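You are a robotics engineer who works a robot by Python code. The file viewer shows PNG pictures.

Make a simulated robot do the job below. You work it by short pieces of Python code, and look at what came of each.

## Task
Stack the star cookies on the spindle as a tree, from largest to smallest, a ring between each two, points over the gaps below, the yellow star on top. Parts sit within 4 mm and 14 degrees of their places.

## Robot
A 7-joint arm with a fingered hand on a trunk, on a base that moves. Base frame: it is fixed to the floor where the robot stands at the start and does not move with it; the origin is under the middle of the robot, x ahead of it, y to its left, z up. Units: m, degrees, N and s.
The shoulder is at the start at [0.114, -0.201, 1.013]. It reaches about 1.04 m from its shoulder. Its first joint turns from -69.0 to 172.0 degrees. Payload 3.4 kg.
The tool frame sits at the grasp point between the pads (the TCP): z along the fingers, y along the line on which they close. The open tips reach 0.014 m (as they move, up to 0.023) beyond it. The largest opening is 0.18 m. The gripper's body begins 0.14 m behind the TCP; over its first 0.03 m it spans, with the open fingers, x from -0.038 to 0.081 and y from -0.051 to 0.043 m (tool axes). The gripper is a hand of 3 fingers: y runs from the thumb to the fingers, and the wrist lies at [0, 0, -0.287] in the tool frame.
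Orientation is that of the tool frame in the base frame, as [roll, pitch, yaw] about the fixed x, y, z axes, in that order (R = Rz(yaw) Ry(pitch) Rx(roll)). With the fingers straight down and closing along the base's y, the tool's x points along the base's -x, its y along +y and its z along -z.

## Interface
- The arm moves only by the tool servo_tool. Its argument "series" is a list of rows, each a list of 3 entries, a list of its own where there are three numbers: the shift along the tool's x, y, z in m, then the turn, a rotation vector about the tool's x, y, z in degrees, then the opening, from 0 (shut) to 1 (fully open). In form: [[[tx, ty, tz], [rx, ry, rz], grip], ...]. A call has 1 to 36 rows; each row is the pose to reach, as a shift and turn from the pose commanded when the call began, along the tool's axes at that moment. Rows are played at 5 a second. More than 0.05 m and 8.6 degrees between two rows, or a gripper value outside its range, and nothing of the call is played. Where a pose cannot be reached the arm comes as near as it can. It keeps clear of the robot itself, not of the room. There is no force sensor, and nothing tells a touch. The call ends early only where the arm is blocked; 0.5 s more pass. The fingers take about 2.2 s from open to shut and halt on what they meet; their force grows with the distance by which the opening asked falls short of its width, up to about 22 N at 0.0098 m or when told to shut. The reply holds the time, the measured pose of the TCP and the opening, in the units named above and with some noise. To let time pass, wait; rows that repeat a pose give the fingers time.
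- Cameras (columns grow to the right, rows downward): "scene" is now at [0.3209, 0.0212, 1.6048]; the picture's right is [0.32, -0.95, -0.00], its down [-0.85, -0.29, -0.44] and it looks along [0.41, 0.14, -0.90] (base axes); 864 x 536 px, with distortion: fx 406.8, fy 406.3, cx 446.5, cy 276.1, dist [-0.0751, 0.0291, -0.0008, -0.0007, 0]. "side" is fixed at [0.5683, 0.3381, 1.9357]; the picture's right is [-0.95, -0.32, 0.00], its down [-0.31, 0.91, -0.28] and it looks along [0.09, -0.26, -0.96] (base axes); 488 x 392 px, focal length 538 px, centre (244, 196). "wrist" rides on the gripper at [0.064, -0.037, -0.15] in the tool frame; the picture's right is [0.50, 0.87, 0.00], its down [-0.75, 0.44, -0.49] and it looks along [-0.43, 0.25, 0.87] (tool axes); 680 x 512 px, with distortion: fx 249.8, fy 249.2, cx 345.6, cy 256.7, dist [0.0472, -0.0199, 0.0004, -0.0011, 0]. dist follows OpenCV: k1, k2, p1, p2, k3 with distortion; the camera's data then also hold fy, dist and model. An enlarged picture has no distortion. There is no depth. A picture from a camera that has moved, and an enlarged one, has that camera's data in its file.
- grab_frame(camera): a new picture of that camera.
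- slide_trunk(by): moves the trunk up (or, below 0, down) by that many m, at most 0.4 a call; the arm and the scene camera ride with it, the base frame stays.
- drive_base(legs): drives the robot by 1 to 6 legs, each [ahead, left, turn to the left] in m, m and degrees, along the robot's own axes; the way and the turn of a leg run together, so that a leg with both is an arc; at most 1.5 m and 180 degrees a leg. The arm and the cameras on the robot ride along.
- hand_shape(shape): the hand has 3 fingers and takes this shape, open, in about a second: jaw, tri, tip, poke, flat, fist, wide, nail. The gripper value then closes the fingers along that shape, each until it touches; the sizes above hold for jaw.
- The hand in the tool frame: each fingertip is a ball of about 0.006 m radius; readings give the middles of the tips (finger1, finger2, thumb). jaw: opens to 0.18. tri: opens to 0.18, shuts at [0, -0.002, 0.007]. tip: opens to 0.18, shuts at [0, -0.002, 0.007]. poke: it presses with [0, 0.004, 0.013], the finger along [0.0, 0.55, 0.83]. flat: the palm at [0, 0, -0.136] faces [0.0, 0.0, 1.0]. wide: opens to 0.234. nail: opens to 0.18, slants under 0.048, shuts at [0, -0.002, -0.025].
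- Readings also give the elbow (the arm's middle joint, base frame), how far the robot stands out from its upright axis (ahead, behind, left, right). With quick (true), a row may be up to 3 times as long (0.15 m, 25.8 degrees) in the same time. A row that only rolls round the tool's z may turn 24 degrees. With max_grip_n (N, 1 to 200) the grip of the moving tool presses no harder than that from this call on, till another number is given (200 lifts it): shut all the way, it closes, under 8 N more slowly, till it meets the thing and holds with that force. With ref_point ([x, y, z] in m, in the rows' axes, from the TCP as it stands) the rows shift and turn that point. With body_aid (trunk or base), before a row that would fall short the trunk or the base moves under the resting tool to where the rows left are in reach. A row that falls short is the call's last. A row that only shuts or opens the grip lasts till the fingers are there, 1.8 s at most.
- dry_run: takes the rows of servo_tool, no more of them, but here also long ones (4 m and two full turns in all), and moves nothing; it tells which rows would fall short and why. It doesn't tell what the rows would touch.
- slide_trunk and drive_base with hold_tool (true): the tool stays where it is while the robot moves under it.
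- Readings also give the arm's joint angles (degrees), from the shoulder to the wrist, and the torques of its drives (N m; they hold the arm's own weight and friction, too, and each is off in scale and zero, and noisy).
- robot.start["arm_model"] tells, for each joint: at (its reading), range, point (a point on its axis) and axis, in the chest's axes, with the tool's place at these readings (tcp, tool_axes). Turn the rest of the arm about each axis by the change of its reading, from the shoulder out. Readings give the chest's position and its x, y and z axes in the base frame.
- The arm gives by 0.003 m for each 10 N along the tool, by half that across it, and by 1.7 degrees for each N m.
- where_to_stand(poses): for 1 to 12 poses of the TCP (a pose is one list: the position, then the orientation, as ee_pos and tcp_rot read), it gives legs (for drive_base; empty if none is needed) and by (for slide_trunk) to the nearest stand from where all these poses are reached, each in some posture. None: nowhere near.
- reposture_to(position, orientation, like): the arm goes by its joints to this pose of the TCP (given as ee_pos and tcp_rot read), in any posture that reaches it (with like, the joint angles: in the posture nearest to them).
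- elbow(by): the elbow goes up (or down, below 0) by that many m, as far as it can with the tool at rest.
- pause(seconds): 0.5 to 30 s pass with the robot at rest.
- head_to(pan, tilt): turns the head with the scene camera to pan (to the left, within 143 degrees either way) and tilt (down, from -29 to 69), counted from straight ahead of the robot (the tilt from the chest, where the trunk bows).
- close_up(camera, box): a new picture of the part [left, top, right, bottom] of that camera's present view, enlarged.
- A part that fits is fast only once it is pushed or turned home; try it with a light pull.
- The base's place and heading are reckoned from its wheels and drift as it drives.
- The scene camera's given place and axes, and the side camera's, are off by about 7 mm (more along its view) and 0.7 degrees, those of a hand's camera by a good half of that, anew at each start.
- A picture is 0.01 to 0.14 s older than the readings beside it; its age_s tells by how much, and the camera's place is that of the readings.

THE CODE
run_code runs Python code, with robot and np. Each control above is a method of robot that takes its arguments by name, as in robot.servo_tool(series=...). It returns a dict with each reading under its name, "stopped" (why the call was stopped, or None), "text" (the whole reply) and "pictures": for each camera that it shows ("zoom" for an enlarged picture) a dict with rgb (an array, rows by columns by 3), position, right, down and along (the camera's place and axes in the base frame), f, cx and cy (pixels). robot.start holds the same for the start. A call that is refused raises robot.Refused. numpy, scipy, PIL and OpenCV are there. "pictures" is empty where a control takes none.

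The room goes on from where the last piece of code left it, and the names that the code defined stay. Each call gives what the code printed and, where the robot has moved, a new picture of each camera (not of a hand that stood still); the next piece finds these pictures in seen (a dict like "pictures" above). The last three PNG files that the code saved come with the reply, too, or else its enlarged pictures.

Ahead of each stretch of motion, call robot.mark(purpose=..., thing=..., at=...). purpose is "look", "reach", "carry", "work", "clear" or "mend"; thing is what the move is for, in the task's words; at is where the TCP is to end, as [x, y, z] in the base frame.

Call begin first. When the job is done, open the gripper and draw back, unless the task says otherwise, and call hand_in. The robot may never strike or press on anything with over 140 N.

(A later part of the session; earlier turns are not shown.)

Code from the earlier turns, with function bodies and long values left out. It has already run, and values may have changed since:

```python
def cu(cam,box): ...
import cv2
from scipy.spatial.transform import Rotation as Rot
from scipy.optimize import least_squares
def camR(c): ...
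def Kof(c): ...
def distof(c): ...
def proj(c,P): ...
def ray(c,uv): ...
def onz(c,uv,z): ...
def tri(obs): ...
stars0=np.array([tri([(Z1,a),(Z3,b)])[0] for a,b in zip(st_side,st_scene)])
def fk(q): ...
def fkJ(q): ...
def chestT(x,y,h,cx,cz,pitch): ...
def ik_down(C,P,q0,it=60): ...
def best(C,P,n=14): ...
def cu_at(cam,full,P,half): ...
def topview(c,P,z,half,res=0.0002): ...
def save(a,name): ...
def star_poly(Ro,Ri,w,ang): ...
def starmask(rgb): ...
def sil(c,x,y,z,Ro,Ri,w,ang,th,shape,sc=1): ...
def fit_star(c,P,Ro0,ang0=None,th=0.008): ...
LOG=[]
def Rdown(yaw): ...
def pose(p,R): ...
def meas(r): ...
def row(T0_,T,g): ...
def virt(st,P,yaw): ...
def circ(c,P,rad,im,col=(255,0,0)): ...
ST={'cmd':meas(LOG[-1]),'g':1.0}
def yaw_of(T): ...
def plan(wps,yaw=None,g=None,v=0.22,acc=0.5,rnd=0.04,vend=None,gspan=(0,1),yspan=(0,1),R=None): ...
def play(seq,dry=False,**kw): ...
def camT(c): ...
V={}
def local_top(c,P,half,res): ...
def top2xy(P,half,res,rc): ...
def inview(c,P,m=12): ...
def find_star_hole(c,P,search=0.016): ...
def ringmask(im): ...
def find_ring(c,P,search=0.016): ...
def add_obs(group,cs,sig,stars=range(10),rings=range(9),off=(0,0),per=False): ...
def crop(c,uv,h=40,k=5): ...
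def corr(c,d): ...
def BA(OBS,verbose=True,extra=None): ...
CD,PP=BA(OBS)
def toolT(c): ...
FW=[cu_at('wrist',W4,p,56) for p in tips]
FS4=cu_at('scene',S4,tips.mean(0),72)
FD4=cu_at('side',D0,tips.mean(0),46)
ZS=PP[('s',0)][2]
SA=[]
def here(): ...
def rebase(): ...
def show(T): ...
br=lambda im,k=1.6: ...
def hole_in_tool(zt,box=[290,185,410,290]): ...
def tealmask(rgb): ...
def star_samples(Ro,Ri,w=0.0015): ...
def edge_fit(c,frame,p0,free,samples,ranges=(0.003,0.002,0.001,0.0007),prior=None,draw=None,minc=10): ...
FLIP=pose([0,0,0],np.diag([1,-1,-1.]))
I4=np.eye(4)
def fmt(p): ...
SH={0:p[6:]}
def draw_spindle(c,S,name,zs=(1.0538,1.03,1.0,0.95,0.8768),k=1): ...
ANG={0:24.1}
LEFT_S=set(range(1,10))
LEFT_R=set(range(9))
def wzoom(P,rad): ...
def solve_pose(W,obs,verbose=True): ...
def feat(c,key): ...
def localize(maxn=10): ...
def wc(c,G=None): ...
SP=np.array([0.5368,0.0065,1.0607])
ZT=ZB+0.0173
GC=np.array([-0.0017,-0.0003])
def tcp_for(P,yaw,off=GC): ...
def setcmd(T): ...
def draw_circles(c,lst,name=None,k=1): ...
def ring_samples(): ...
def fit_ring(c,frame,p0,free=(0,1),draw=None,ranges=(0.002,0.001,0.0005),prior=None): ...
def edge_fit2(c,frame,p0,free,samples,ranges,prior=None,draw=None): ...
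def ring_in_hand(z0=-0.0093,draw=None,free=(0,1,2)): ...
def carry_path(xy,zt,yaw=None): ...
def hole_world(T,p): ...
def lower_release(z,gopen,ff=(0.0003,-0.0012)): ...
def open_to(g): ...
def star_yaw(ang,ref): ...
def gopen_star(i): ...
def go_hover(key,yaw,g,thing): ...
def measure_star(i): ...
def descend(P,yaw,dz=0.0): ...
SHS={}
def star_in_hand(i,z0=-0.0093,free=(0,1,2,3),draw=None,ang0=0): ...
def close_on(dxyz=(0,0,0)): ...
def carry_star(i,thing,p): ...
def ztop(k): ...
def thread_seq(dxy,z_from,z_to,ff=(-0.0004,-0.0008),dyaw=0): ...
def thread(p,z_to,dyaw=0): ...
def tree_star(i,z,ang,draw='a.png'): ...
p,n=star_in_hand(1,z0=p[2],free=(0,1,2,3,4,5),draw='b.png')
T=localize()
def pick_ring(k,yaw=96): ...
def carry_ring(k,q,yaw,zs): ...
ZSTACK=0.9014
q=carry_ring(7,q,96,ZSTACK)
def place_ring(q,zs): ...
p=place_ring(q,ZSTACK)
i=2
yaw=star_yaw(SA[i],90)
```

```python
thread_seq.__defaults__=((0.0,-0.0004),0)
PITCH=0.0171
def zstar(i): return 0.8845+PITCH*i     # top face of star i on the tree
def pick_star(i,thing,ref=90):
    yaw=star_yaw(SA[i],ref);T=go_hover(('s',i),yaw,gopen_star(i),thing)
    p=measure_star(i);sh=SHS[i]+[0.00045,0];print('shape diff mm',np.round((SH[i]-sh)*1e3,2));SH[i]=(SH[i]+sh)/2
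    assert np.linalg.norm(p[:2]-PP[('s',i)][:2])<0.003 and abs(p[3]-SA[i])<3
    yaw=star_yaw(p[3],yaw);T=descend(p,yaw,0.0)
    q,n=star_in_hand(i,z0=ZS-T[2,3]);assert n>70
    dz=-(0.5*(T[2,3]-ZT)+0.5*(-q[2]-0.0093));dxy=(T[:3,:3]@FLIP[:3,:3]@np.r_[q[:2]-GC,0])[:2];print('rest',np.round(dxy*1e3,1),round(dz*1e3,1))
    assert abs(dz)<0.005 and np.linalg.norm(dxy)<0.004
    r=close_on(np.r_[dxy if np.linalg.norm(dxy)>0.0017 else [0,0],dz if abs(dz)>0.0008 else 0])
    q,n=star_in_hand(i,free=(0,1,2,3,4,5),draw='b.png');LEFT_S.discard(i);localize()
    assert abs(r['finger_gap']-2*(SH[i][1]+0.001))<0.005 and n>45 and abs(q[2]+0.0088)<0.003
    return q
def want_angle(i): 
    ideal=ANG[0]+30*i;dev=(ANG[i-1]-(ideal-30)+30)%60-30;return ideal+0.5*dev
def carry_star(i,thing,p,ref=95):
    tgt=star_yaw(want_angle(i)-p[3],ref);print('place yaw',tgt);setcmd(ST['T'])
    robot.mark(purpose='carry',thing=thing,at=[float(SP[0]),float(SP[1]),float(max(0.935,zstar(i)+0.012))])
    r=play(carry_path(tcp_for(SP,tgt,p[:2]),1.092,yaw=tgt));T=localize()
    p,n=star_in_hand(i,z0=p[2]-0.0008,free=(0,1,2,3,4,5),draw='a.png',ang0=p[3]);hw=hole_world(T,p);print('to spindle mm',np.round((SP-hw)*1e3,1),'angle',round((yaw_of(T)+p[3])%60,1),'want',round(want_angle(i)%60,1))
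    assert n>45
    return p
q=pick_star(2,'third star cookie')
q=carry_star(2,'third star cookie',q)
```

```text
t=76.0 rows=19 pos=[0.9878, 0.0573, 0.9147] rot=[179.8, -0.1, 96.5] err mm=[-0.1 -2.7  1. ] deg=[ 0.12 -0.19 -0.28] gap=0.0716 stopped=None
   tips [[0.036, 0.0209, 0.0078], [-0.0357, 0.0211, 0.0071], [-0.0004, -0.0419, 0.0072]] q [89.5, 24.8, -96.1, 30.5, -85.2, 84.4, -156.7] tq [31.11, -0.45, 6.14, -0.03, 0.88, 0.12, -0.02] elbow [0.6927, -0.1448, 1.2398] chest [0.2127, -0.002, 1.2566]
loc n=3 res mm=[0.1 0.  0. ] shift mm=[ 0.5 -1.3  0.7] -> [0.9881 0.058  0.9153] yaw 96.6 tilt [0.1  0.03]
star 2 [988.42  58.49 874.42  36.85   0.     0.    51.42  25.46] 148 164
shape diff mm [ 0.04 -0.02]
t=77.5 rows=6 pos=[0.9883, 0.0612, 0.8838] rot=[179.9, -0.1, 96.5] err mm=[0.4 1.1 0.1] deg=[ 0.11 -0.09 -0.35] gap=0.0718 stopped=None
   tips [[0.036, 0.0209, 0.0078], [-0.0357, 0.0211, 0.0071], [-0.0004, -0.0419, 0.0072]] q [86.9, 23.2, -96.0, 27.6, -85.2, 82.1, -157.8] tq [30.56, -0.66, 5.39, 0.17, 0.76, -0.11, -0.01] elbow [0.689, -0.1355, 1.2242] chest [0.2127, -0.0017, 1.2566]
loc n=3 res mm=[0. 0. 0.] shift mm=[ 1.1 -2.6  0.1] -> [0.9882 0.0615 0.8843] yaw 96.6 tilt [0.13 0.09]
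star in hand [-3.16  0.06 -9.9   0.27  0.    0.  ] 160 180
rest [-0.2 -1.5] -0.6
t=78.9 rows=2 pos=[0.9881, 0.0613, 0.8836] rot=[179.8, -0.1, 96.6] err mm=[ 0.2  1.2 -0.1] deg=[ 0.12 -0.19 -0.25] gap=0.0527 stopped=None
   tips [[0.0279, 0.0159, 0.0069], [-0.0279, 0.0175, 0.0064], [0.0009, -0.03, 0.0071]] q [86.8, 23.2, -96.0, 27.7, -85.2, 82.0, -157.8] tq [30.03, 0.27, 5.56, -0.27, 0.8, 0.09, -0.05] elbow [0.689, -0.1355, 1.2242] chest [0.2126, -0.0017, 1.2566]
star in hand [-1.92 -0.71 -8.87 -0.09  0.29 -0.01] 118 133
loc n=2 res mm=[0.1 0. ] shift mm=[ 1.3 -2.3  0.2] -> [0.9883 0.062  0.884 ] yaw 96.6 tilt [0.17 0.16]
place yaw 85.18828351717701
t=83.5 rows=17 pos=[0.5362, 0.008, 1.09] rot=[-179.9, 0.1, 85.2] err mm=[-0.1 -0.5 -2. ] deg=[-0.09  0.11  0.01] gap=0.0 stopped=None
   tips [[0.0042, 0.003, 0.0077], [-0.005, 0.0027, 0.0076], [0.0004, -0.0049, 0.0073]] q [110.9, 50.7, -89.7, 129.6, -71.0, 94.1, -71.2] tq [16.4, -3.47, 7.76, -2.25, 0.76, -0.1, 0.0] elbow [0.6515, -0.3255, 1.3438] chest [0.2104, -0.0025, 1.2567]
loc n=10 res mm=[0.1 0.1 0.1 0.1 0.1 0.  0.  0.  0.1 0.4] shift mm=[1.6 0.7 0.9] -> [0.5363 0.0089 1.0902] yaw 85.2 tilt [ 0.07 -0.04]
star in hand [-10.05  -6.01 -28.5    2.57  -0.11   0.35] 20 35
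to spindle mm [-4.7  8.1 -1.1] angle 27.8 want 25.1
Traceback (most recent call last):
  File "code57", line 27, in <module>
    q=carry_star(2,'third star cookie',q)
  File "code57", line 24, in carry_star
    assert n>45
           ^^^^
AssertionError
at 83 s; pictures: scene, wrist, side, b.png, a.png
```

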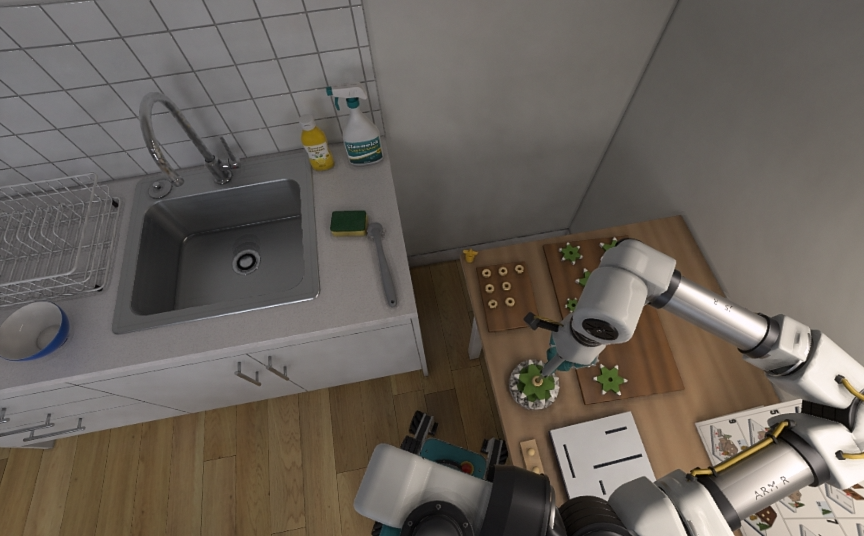

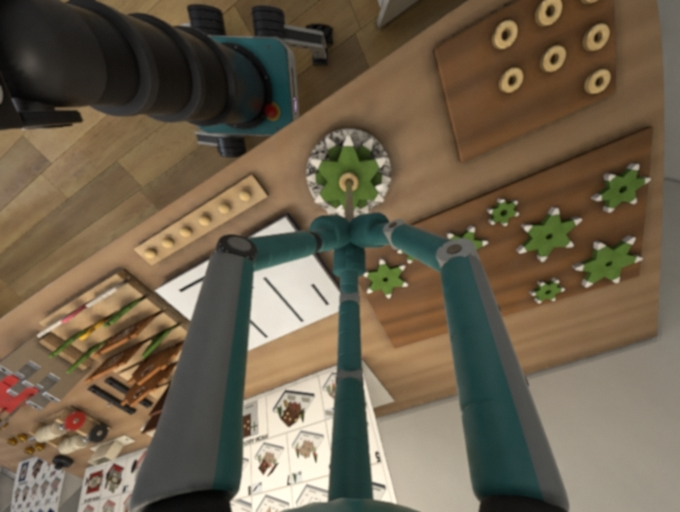

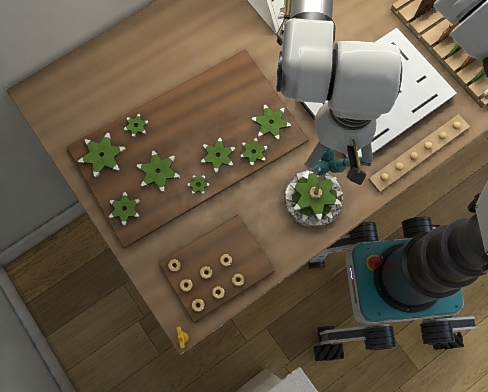

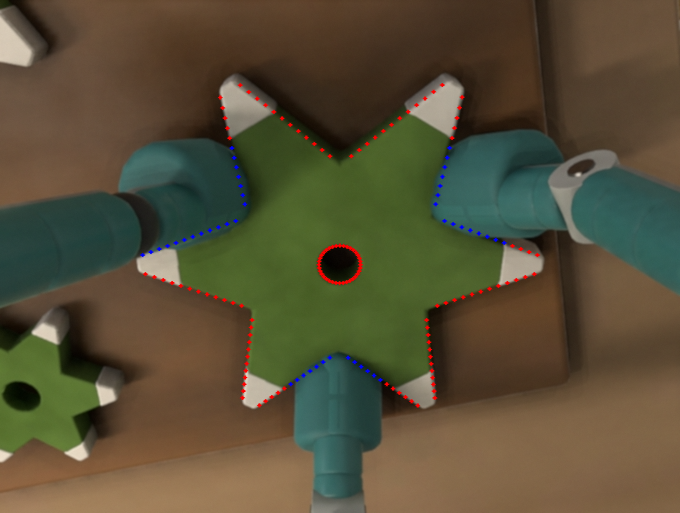

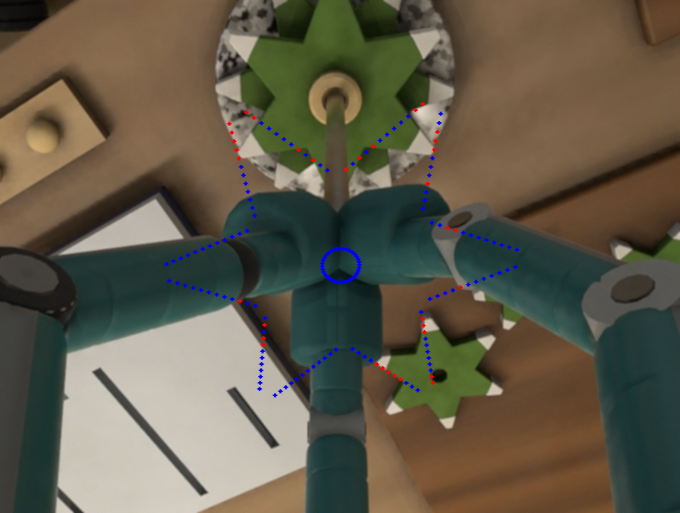

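```python
LEFT_S.discard(2);T=localize()
D=seen['side'];ims=[]
for j in (2,8,3,6):
    c=cu_at('side',D,stars0[j],40)
    p,n,m=edge_fit(corr(c,CD['D0']),I4,[*PP[('s',j)],SA[j],0,0,*SHS[j]],[0,1,3],star_samples,ranges=(0.005,0.003,0.001,0.0007))
    print(j,'moved mm',np.round((p[:2]-PP[('s',j)][:2])*1e3,1),'turned',round(p[3]-SA[j],1),n,m)
    if j==2: P2=p.copy();save(c['rgb'],'b.png')
c=wc(wzoom(PP[('s',2)],0.06));p,n,m=edge_fit(c,I4,P2,[0,1,3],star_samples,draw='a.png');print(fmt(p),n,m)
for r_ in LOG[-4:]: print(r_['text'].replace('\n',' | ')[:420])
```

```text
loc n=10 res mm=[0.1 0.1 0.1 0.1 0.1 0.  0.  0.  0.1 0.4] shift mm=[1.6 0.7 0.9] -> [0.5363 0.0089 1.0902] yaw 85.2 tilt [ 0.07 -0.04]
2 moved mm [-1.9  2.4] turned -0.2 169 180
8 moved mm [-0.1 -0. ] turned 0.0 172 180
3 moved mm [-0.1  0. ] turned -0.1 174 180
6 moved mm [-0.1  0. ] turned 0.1 164 179
[986.7   60.63 874.42  36.46   0.     0.    50.92  25.48] 136 180
clock: 76.0 | ee_pos: [0.9878, 0.0573, 0.9147] | tcp_rot: [179.8, -0.1, 96.5] | finger_gap: 0.0716 | shape: jaw | fingertips: [[0.036, 0.0209, 0.0078], [-0.0357, 0.0211, 0.0071], [-0.0004, -0.0419, 0.0072]] | joint angles: [89.5, 24.8, -96.1, 30.5, -85.2, 84.4, -156.7] | joint torques: [31.11, -0.45, 6.14, -0.03, 0.88, 0.12, -0.02] | elbow: [0.6927, -0.1448, 1.2398] | joints allow a turn about the tool's z of: [330.0
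clock: 77.5 | ee_pos: [0.9883, 0.0612, 0.8838] | tcp_rot: [179.9, -0.1, 96.5] | finger_gap: 0.0718 | shape: jaw | fingertips: [[0.036, 0.0209, 0.0078], [-0.0357, 0.0211, 0.0071], [-0.0004, -0.0419, 0.0072]] | joint angles: [86.9, 23.2, -96.0, 27.6, -85.2, 82.1, -157.8] | joint torques: [30.56, -0.66, 5.39, 0.17, 0.76, -0.11, -0.01] | elbow: [0.689, -0.1355, 1.2242] | joints allow a turn about the tool's z of: [330.0,
clock: 78.9 | ee_pos: [0.9881, 0.0613, 0.8836] | tcp_rot: [179.8, -0.1, 96.6] | finger_gap: 0.0527 | shape: jaw | fingertips: [[0.0279, 0.0159, 0.0069], [-0.0279, 0.0175, 0.0064], [0.0009, -0.03, 0.0071]] | joint angles: [86.8, 23.2, -96.0, 27.7, -85.2, 82.0, -157.8] | joint torques: [30.03, 0.27, 5.56, -0.27, 0.8, 0.09, -0.05] | elbow: [0.689, -0.1355, 1.2242] | joints allow a turn about the tool's z of: [330.0, -10
clock: 83.5 | ee_pos: [0.5362, 0.008, 1.09] | tcp_rot: [-179.9, 0.1, 85.2] | finger_gap: 0.0 | shape: jaw | fingertips: [[0.0042, 0.003, 0.0077], [-0.005, 0.0027, 0.0076], [0.0004, -0.0049, 0.0073]] | joint angles: [110.9, 50.7, -89.7, 129.6, -71.0, 94.1, -71.2] | joint torques: [16.4, -3.47, 7.76, -2.25, 0.76, -0.1, 0.0] | elbow: [0.6515, -0.3255, 1.3438] | joints allow a turn about the tool's z of: [260.0, -100.0]
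at 83 s; pictures: b.png, a.png
```

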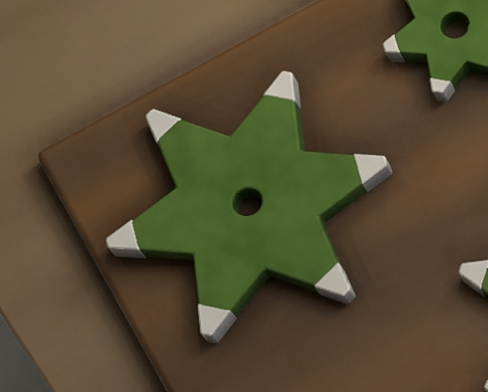

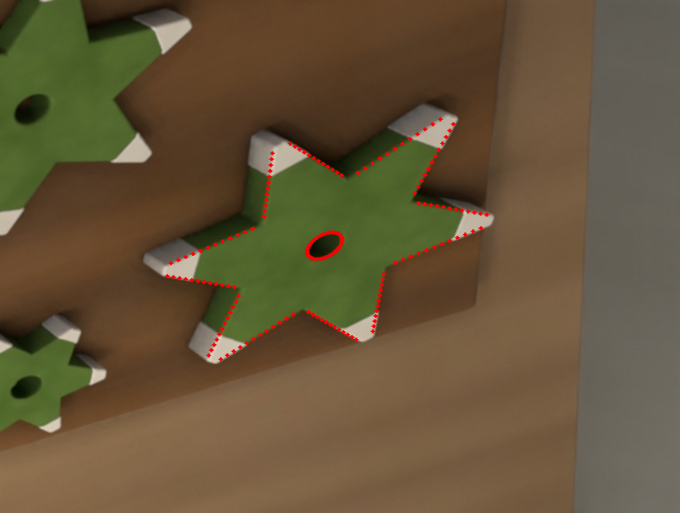

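```python
def register(c0,keys,PPx=None,sig=(0.002,0.004)):
    PPx=PPx or PP;obs=[]
    for cc in c0:
        for k in keys:
            if inview(cc,PPx[k],20):
                f=find_star_hole(cc,PPx[k],0.006)
                if f and 0.0046<f[1]<0.0055:
                    d=camR(cc)@(f[0]-cc['position']);obs.append((d/np.linalg.norm(d),PPx[k]))
    Tc=camT(c0[0])
    def res(x):
        T=Tc@pose(x[:3],Rot.from_rotvec(x[3:]).as_matrix());o=[]
        for d,P in obs:
            q=T[:3,:3].T@(P-T[:3,3]);dist=np.linalg.norm(q);o.append((q/dist-d)*dist/0.0002)
        return np.r_[np.concatenate(o),x[:3]/sig[0],x[3:]/sig[1]]
    f=least_squares(res,np.zeros(6),x_scale=1e-3);print(len(obs),'obs',np.round(f.x*1e3,1))
    return [corr(c,f.x) for c in c0]
ks=[('s',j) for j in range(10)]
sc_=register([corr(FS4,CD['s3']),corr(V['s4'][0],CD['s3'])],ks)
wr_=register([corr(c,CD['w']) for c in FW+V['w4']],ks,sig=(0.001,0.002))
sd_=register([corr(FD4,CD['D0'])],ks)
T4r=camT(wr_[0])@np.linalg.inv(camT(corr(FW[0],CD['w'])))@toolT(FW[0]);print(show(T4r))
tl=np.array(LOG[3]['fingertips'])
def montage(dz,rad):
    tips=(T4r[:3,:3]@(tl+[-0.0012,0.0003,dz]).T).T+T4r[:3,3];rows_=[]
    for cs in (wr_[:2],[sc_[0]]*2):
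        ims=[]
        for c,p in zip(cs,tips[:2]):
            k=c['f']/((p-c['position'])@c['along']);z=400/(0.04*k);uv=proj(c,p)[0]
            M=np.array([[z,0,200-uv[0]*z],[0,z,200-uv[1]*z]])
            o=np.clip(cv2.warpAffine(np.ascontiguousarray(c['rgb']),M,(400,400),flags=cv2.INTER_CUBIC)*1.6,0,255).astype(np.uint8)
            cv2.circle(o,(200,200),int(rad*1e4),(255,0,0),1);ims.append(o[60:340,60:340])
        rows_+=ims
    return np.hstack(rows_)
save(np.vstack([montage(0.0,0.0065),montage(0.002,0.0065),montage(0.0045,0.0065)]),'a.png')
```

```text
2 obs [ 0.2 -0.2  0.7 -0.3 -0.1  0.1]
8 obs [-0.  -0.1  0.  -0.3 -0.2  0.1]
1 obs [-0. -0. -0.  0. -0.  0.]
[ 0.8434 -0.0807  0.9672] yaw 87.7 tilt [-0.07 -0.18]
at 83 s; pictures: a.png
```

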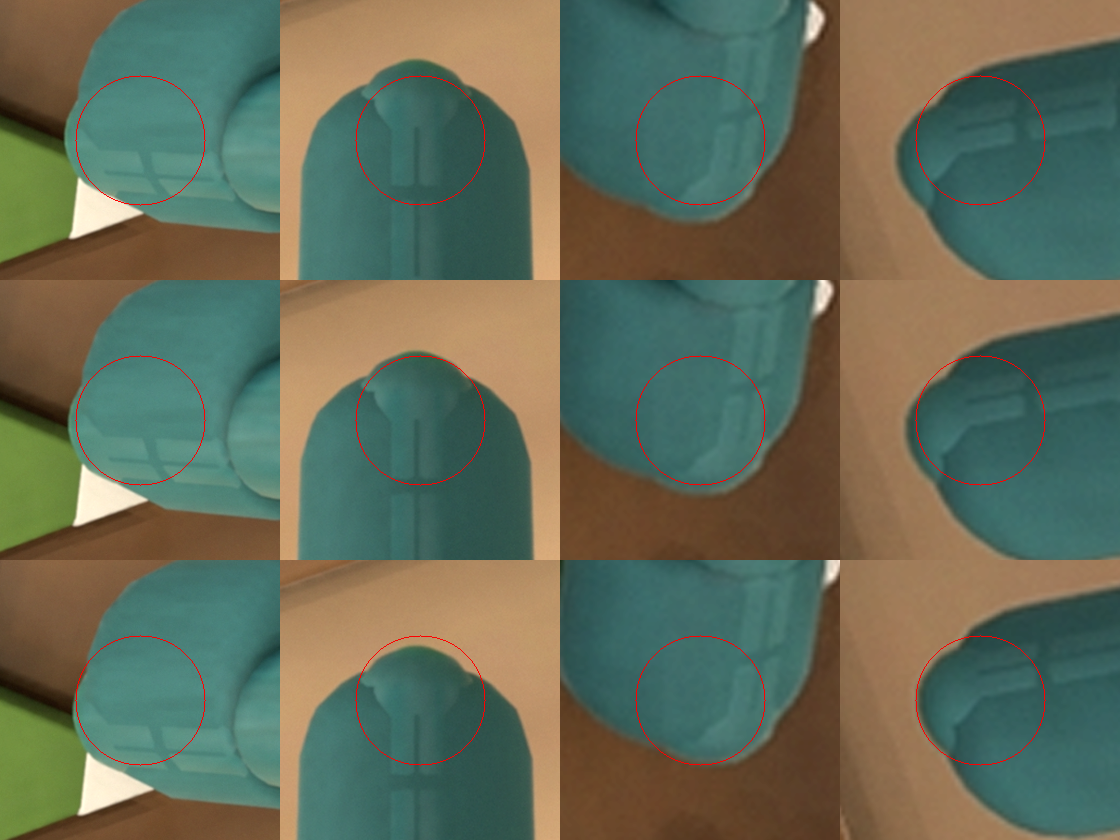

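```python
PP[('s',2)]=np.r_[P2[:2],ZS];SA[2]=P2[3];LEFT_S.add(2)
i=2;yaw=star_yaw(SA[i],90);xy=tcp_for(PP[('s',2)],yaw);setcmd(ST['T'])
robot.mark(purpose='mend',thing='third star cookie',at=[float(xy[0]),float(xy[1]),float(ZT)])
r=play(plan([[0.64,0.02,1.095],[xy[0]-0.02,xy[1]-0.002,1.0],[*xy,ZT+0.03]],yaw=yaw,g=gopen_star(2)-0.02,rnd=0.09,gspan=(0.15,0.8),yspan=(0.1,0.9),acc=0.35));T=localize()
SHk=SH[2].copy();p=measure_star(2);SH[2]=SHk
T=descend(p,star_yaw(p[3],yaw),-0.0007)
q,n=star_in_hand(2,z0=ZS-T[2,3],draw='a.png')
```

```text
t=87.7 rows=15 pos=[0.9856, 0.0633, 0.9148] rot=[-179.7, 0.0, 96.6] err mm=[-0.5  0.9  1.1] deg=[-0.03  0.3   0.  ] gap=0.0673 stopped=None
   tips [[0.0353, 0.0199, 0.0071], [-0.0349, 0.0196, 0.0075], [-0.0002, -0.0396, 0.0071]] q [90.4, 24.3, -98.2, 30.3, -83.3, 84.5, -156.5] tq [30.54, -0.16, 6.15, -0.44, 0.87, 0.01, -0.1] elbow [0.6888, -0.1404, 1.2372] chest [0.2123, -0.0011, 1.2505]
loc n=3 res mm=[0.  0.  0.1] shift mm=[ 2.1  0.5 -0.1] -> [0.9861 0.0624 0.9141] yaw 96.6 tilt [-0.18 -0.14]
star 2 [986.58  60.8  874.42  36.57   0.     0.    51.32  25.48] 147 163
t=89.0 rows=5 pos=[0.9861, 0.0613, 0.8843] rot=[-179.6, 0.0, 96.5] err mm=[ 0.  -1.2  1.3] deg=[-0.05  0.4  -0.07] gap=0.0674 stopped=None
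   tips [[0.0353, 0.0199, 0.0071], [-0.0349, 0.0196, 0.0075], [-0.0002, -0.0396, 0.0071]] q [87.9, 23.8, -98.1, 28.9, -83.4, 82.2, -157.2] tq [29.78, -0.7, 5.53, -0.06, 0.79, -0.07, 0.0] elbow [0.6893, -0.1394, 1.2217] chest [0.2122, -0.0011, 1.2506]
loc n=3 res mm=[0. 0. 0.] shift mm=[ 0.8 -1.7  0.5] -> [0.986  0.0605 0.8844] yaw 96.6 tilt [-0.25 -0.1 ]
star in hand [  0.13  -0.79 -10.28  -0.07   0.     0.  ] 157 180
at 89 s; pictures: scene, wrist, side, a.png
```

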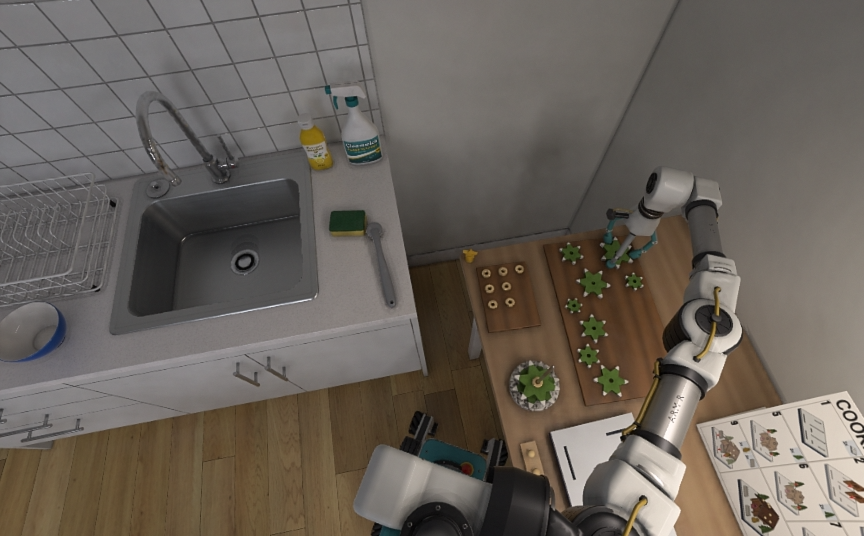

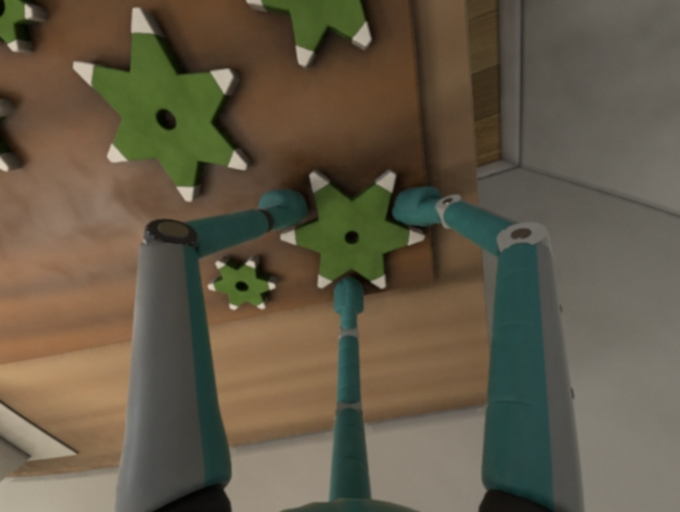

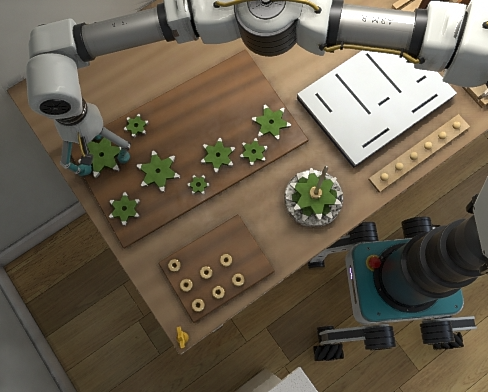

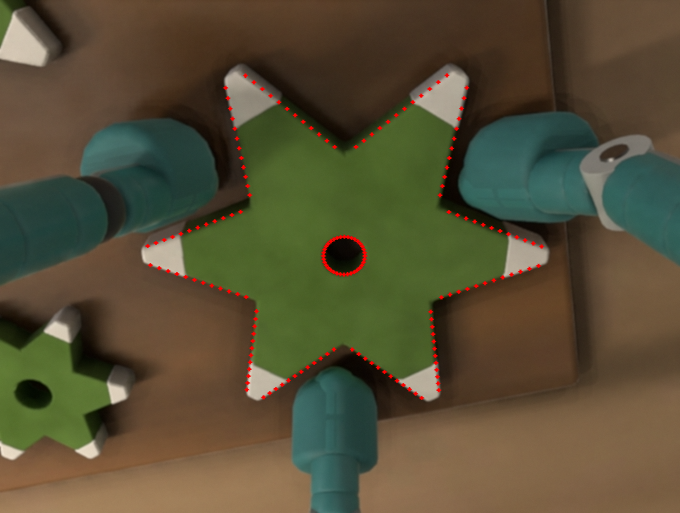

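```python
dxy=(T[:3,:3]@FLIP[:3,:3]@np.r_[q[:2]-GC,0])[:2];print(dxy)
r=close_on(np.r_[dxy,-0.002]);q,n=star_in_hand(2,free=(0,1,2,3,4,5),z0=-0.0085)
def contacts(name):
    ims=[cu('wrist',[275,178,355,248]),cu('wrist',[355,175,435,245]),cu('wrist',[310,245,390,315])]
    save(br(np.hstack([ims[0]['rgb'][:,100:600],ims[1]['rgb'][:,80:580],ims[2]['rgb'][:,100:600]])),name)
contacts('a.png')
```

```text
[0.0003 0.0019]
t=90.5 rows=3 pos=[0.9867, 0.0636, 0.8833] rot=[-180.0, -0.2, 96.6] err mm=[ 0.3 -0.7  2.3] deg=[0.2  0.02 0.03] gap=0.0528 stopped=None
   tips [[0.0287, 0.0172, 0.0078], [-0.029, 0.018, 0.0061], [0.0002, -0.0288, 0.0074]] q [87.8, 23.6, -98.1, 28.7, -83.4, 81.8, -157.2] tq [26.8, 0.56, 4.76, -0.01, 0.39, 0.23, -0.05] elbow [0.6892, -0.1362, 1.2173] chest [0.2116, -0.0012, 1.2507]
star in hand [-1.6  -2.   -8.64  0.08  0.15 -0.07] 122 136
at 91 s; pictures: scene, wrist, side, a.png
```

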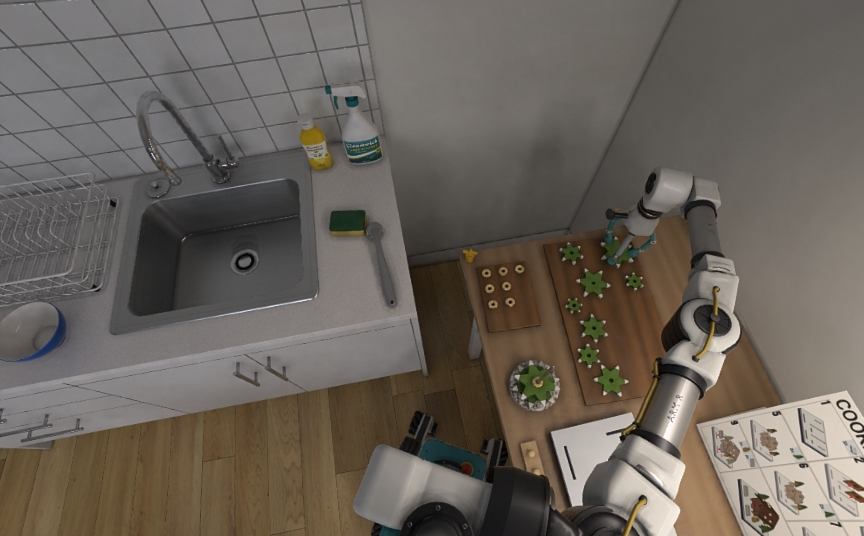

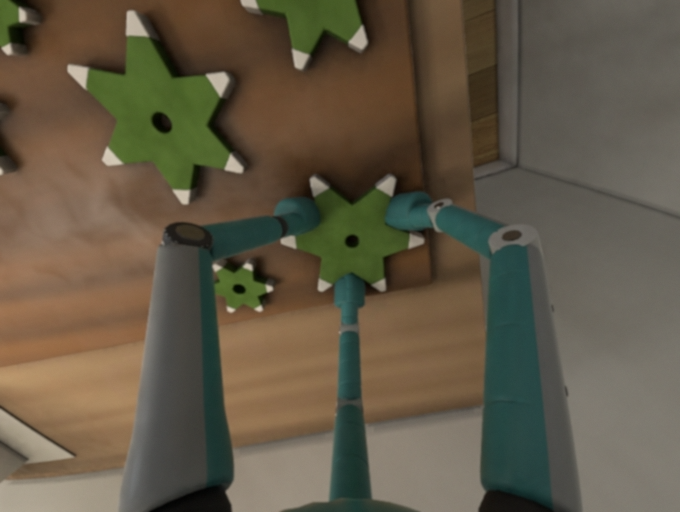

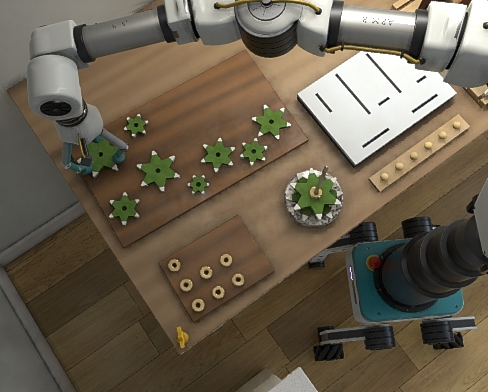

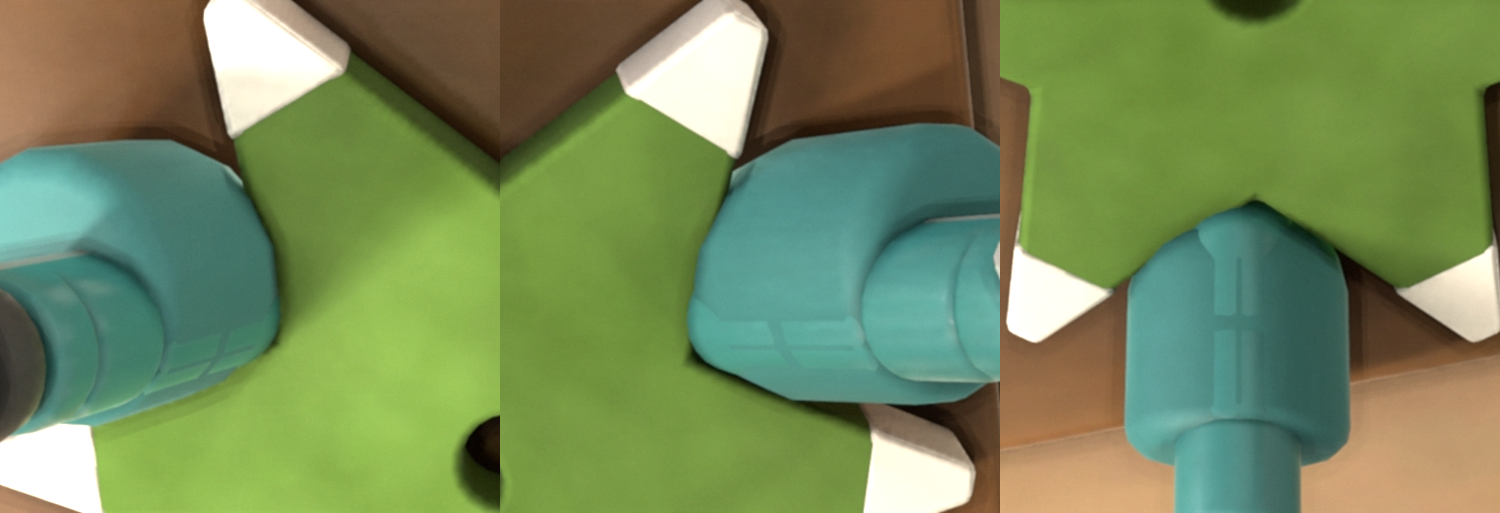

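```python
def lift_test(h=0.015):
    c=ST['cmd'];seq=[]
    for dz in (0.001,0.0025,0.005,0.009,0.013,h):
        T=c.copy();T[2,3]+=dz;seq.append((T,0.0))
    return play(seq)
r=lift_test();q,n=star_in_hand(2,free=(0,1,2,3,4,5),z0=-0.0085);contacts('a.png')
```

```text
t=92.1 rows=6 pos=[0.985, 0.0627, 0.8965] rot=[-179.9, -0.1, 96.5] err mm=[-1.4 -1.6  0.5] deg=[ 0.09  0.11 -0.07] gap=0.0519 stopped=None
   tips [[0.0279, 0.0169, 0.0063], [-0.0299, 0.0171, 0.0077], [-0.0006, -0.0297, 0.0076]] q [88.8, 24.0, -98.0, 29.9, -83.5, 82.9, -156.5] tq [31.44, -0.07, 6.11, -0.35, 0.92, 0.11, -0.07] elbow [0.691, -0.1393, 1.2298] chest [0.2132, -0.0014, 1.2505]
star in hand [-2.08 -1.37 -9.02 -0.57  0.49 -0.52] 117 134
at 92 s; pictures: scene, wrist, side, a.png
```

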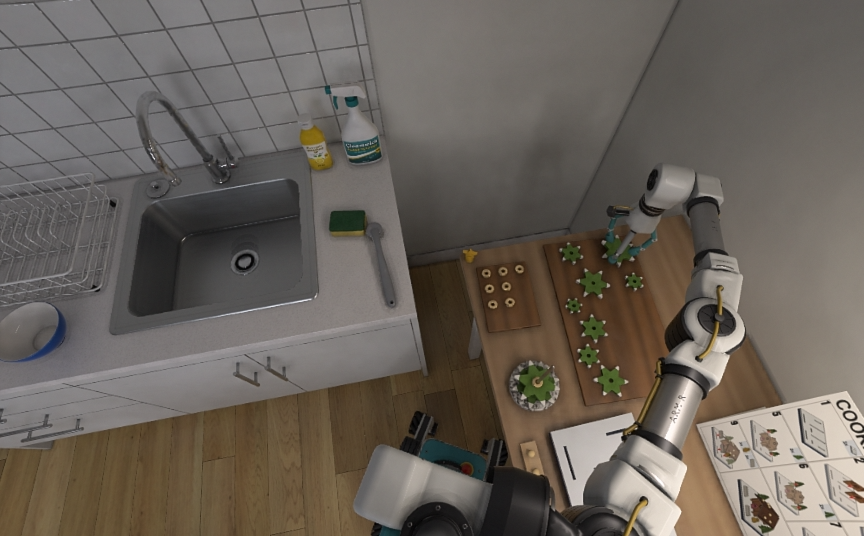

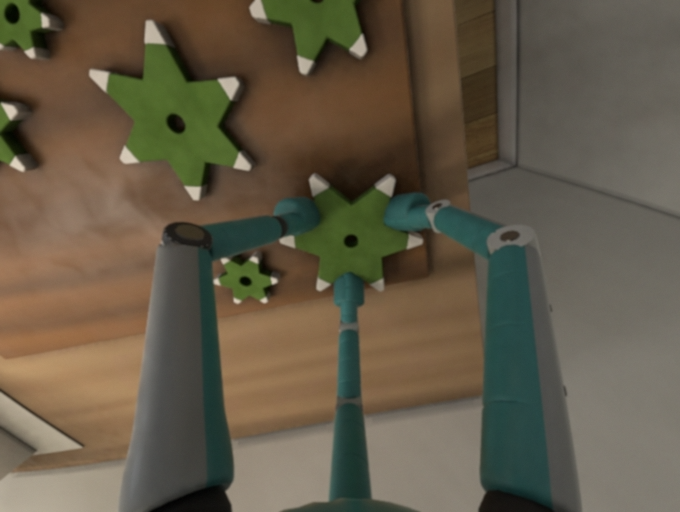

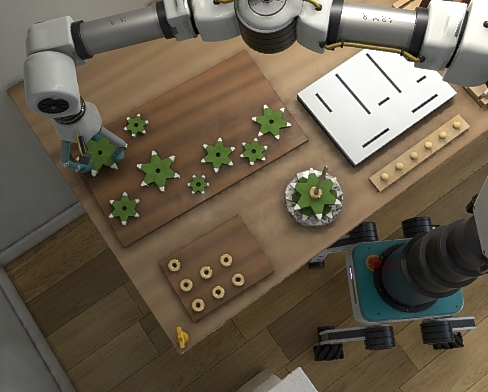

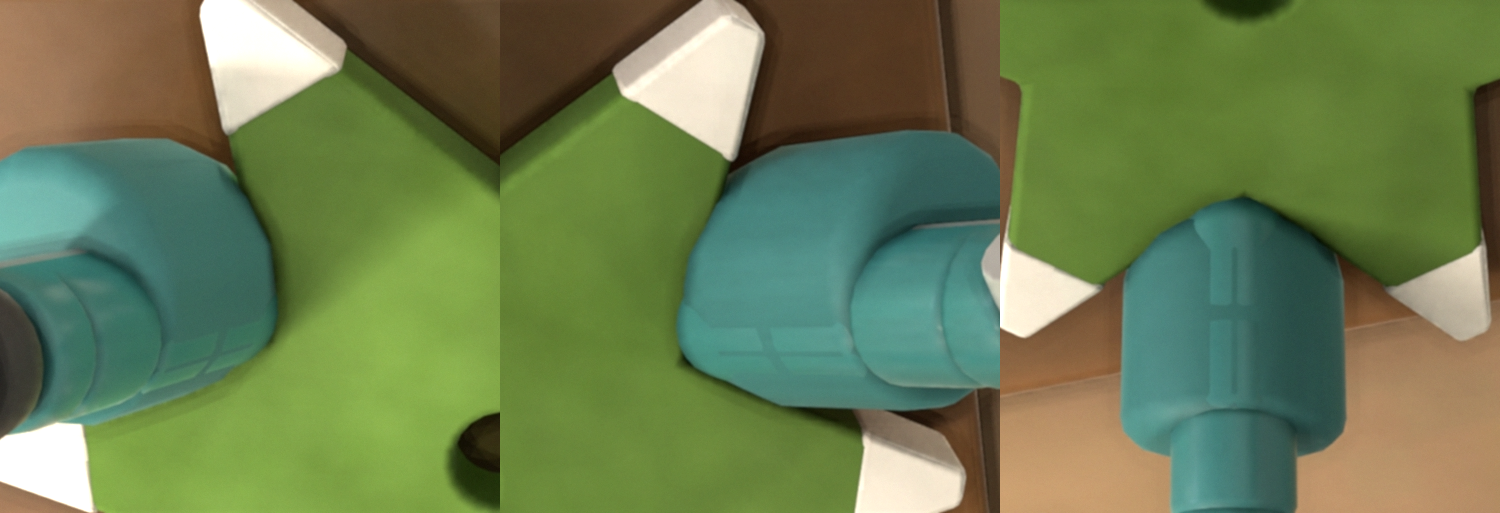

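```python
def carry_path(xy,zt,yaw=None):
    c0=ST['cmd'][:3,3].copy();d=c0[:2]-xy;L=np.linalg.norm(d);u=d/L
    return plan([[c0[0]-u[0]*0.004,c0[1]-u[1]*0.004,c0[2]+0.06],[*(xy+u*min(0.10,0.6*L)),zt+0.014],[*xy,zt]],yaw=yaw,rnd=[0.05,0.05],v=0.16,acc=0.14,yspan=(0.1,0.9))
LEFT_S.discard(2);T=localize()
q=carry_star(2,'third star cookie',q)
```

```text
loc n=2 res mm=[0. 0.] shift mm=[ 0.1 -1.9  0.6] -> [0.9856 0.0632 0.895 ] yaw 96.6 tilt [-0.06 -0.06]
place yaw 85.67091084118508
t=97.6 rows=22 pos=[0.5351, 0.0099, 1.0933] rot=[-179.9, 0.0, 85.7] err mm=[-0.5  1.2  1.3] deg=[0.01 0.1  0.03] gap=0.0518 stopped=None
   tips [[0.0285, 0.0162, 0.0073], [-0.0296, 0.0147, 0.0078], [-0.0006, -0.0297, 0.0076]] q [113.9, 50.2, -90.4, 128.8, -68.7, 94.2, -71.9] tq [16.36, -3.74, 7.91, -2.76, 0.82, -0.05, -0.02] elbow [0.6495, -0.3203, 1.3454] chest [0.2117, -0.0021, 1.2453]
loc n=10 res mm=[0.  0.  0.  0.  0.1 0.  0.1 0.2 0.1 0.4] shift mm=[0.8 0.3 0.3] -> [0.5363 0.0108 1.0926] yaw 85.6 tilt [-0.11 -0.11]
star in hand [ -2.68  -0.64 -10.29  -0.56   0.12  -0.45] 95 133
to spindle mm [  0.1  -1.6 -21.6] angle 25.1 want 25.1
at 98 s; pictures: scene, wrist, side, a.png
```

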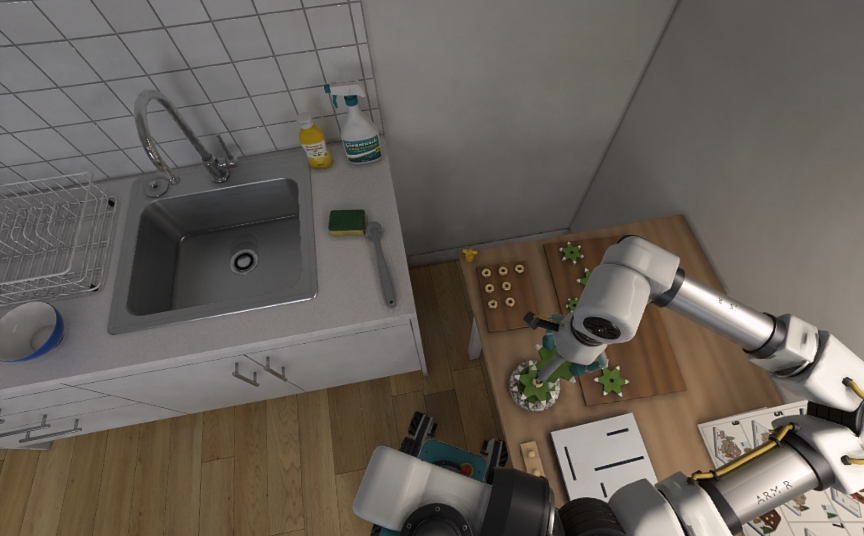

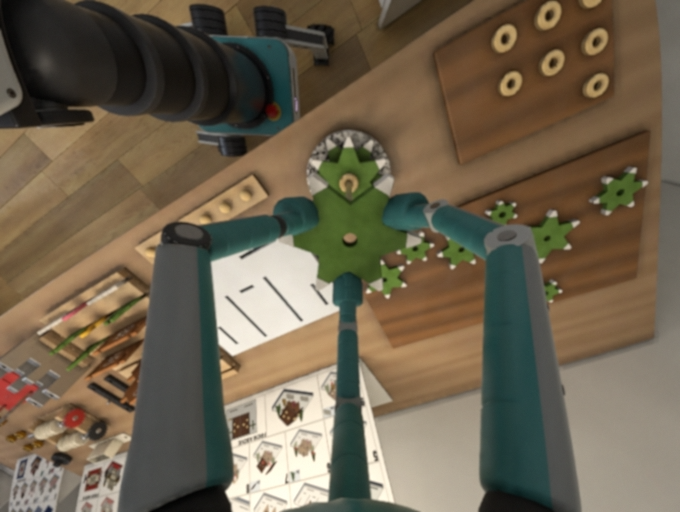

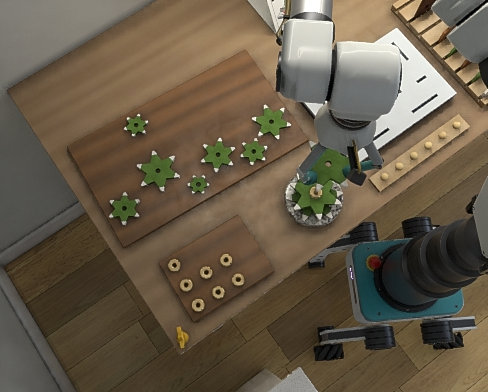

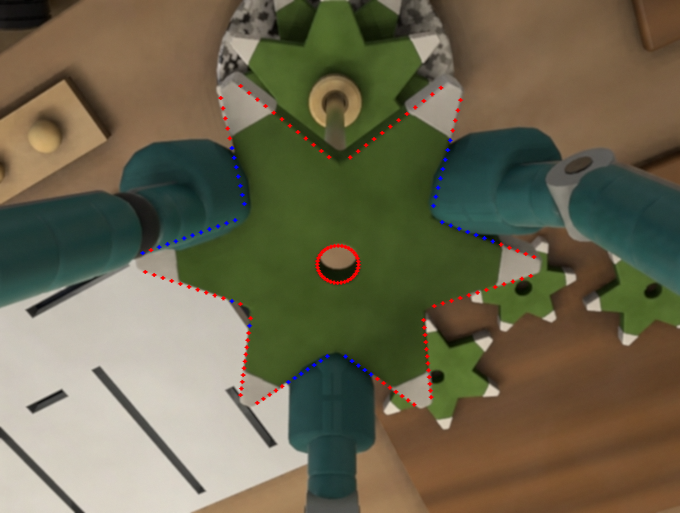

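```python
def place_star(i,p):
    zh=-0.0094;seat=zstar(i)-zh;zt=max(0.9345,seat+0.002)
    p=p.copy();k=(p[2]-zh)*np.tan(np.radians(24.5));p[:2]-=k*np.array([0.866,0.5])*0.7
    T=ST['T'];dyaw=(want_angle(i)-(yaw_of(T)+p[3])+30)%60-30
    T=thread(p,zt,dyaw if abs(dyaw)>1 else 0);r=LOG[-1];assert r['stopped'] is None and r['finger_gap']>2*SH[i][1]-0.006
    dz=T[2,3]-seat;print('over the seat mm',round(dz*1e3,1));Tc=ST['cmd'].copy();g=(r['finger_gap']+0.014)/0.18
    if zt>0.9346 and dz>0.002: Tc[2,3]-=dz-0.0005;play([(Tc,0.0),(Tc,0.0),(Tc,g)])
    else: open_to(g)
    T=localize();q=tree_star(i,zstar(i),want_angle(i),draw='a.png');ANG[i]=q[3]
    print('turned from the one below',round((ANG[i]-ANG[i-1])%60,1));return q
qq=place_star(2,q);assert abs(qq[2]-zstar(2))<0.003
```

```text
t=100.7 rows=14 pos=[0.5357, 0.0062, 0.9345] rot=[-180.0, -0.1, 85.5] err mm=[-0.8 -2.4  0. ] deg=[ 0.1  -0.01 -0.17] gap=0.0517 stopped=None
   tips [[0.0285, 0.0162, 0.0073], [-0.0296, 0.0147, 0.0078], [-0.0005, -0.0307, 0.0066]] q [100.8, 50.9, -102.3, 133.9, -90.3, 82.3, -68.8] tq [17.79, -1.36, 7.71, 0.77, 0.83, -0.04, -0.01] elbow [0.6654, -0.3193, 1.2738] chest [0.2125, -0.0011, 1.2398]
loc n=6 res mm=[0.  0.  0.1 0.2 0.1 0.1] shift mm=[0.7 0.4 1.4] -> [0.5363 0.0083 0.9342] yaw 85.6 tilt [0.13 0.16]
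over the seat mm 6.1
t=101.9 rows=1 pos=[0.5357, 0.006, 0.9347] rot=[-180.0, -0.1, 85.5] err mm=[-0.8 -2.6  0.2] deg=[ 0.1  -0.01 -0.17] gap=0.0651 stopped=None
   tips [[0.0342, 0.0187, 0.0074], [-0.0337, 0.0187, 0.0069], [0.0001, -0.0389, 0.0071]] q [100.8, 51.0, -102.3, 133.9, -90.2, 82.3, -68.9] tq [17.26, -1.75, 7.97, 0.42, 0.82, -0.03, -0.03] elbow [0.6654, -0.3193, 1.2738] chest [0.2126, -0.0011, 1.2398]
loc n=6 res mm=[0.  0.1 0.  0.2 0.1 0.1] shift mm=[0.5 0.4 1.4] -> [0.5361 0.008  0.9343] yaw 85.6 tilt [0.13 0.15]
on tree: star 2 [536.13   6.23 918.98  86.03] expected z 918.7 119 161
turned from the one below 29.9
at 102 s; pictures: scene, wrist, side, a.png
```

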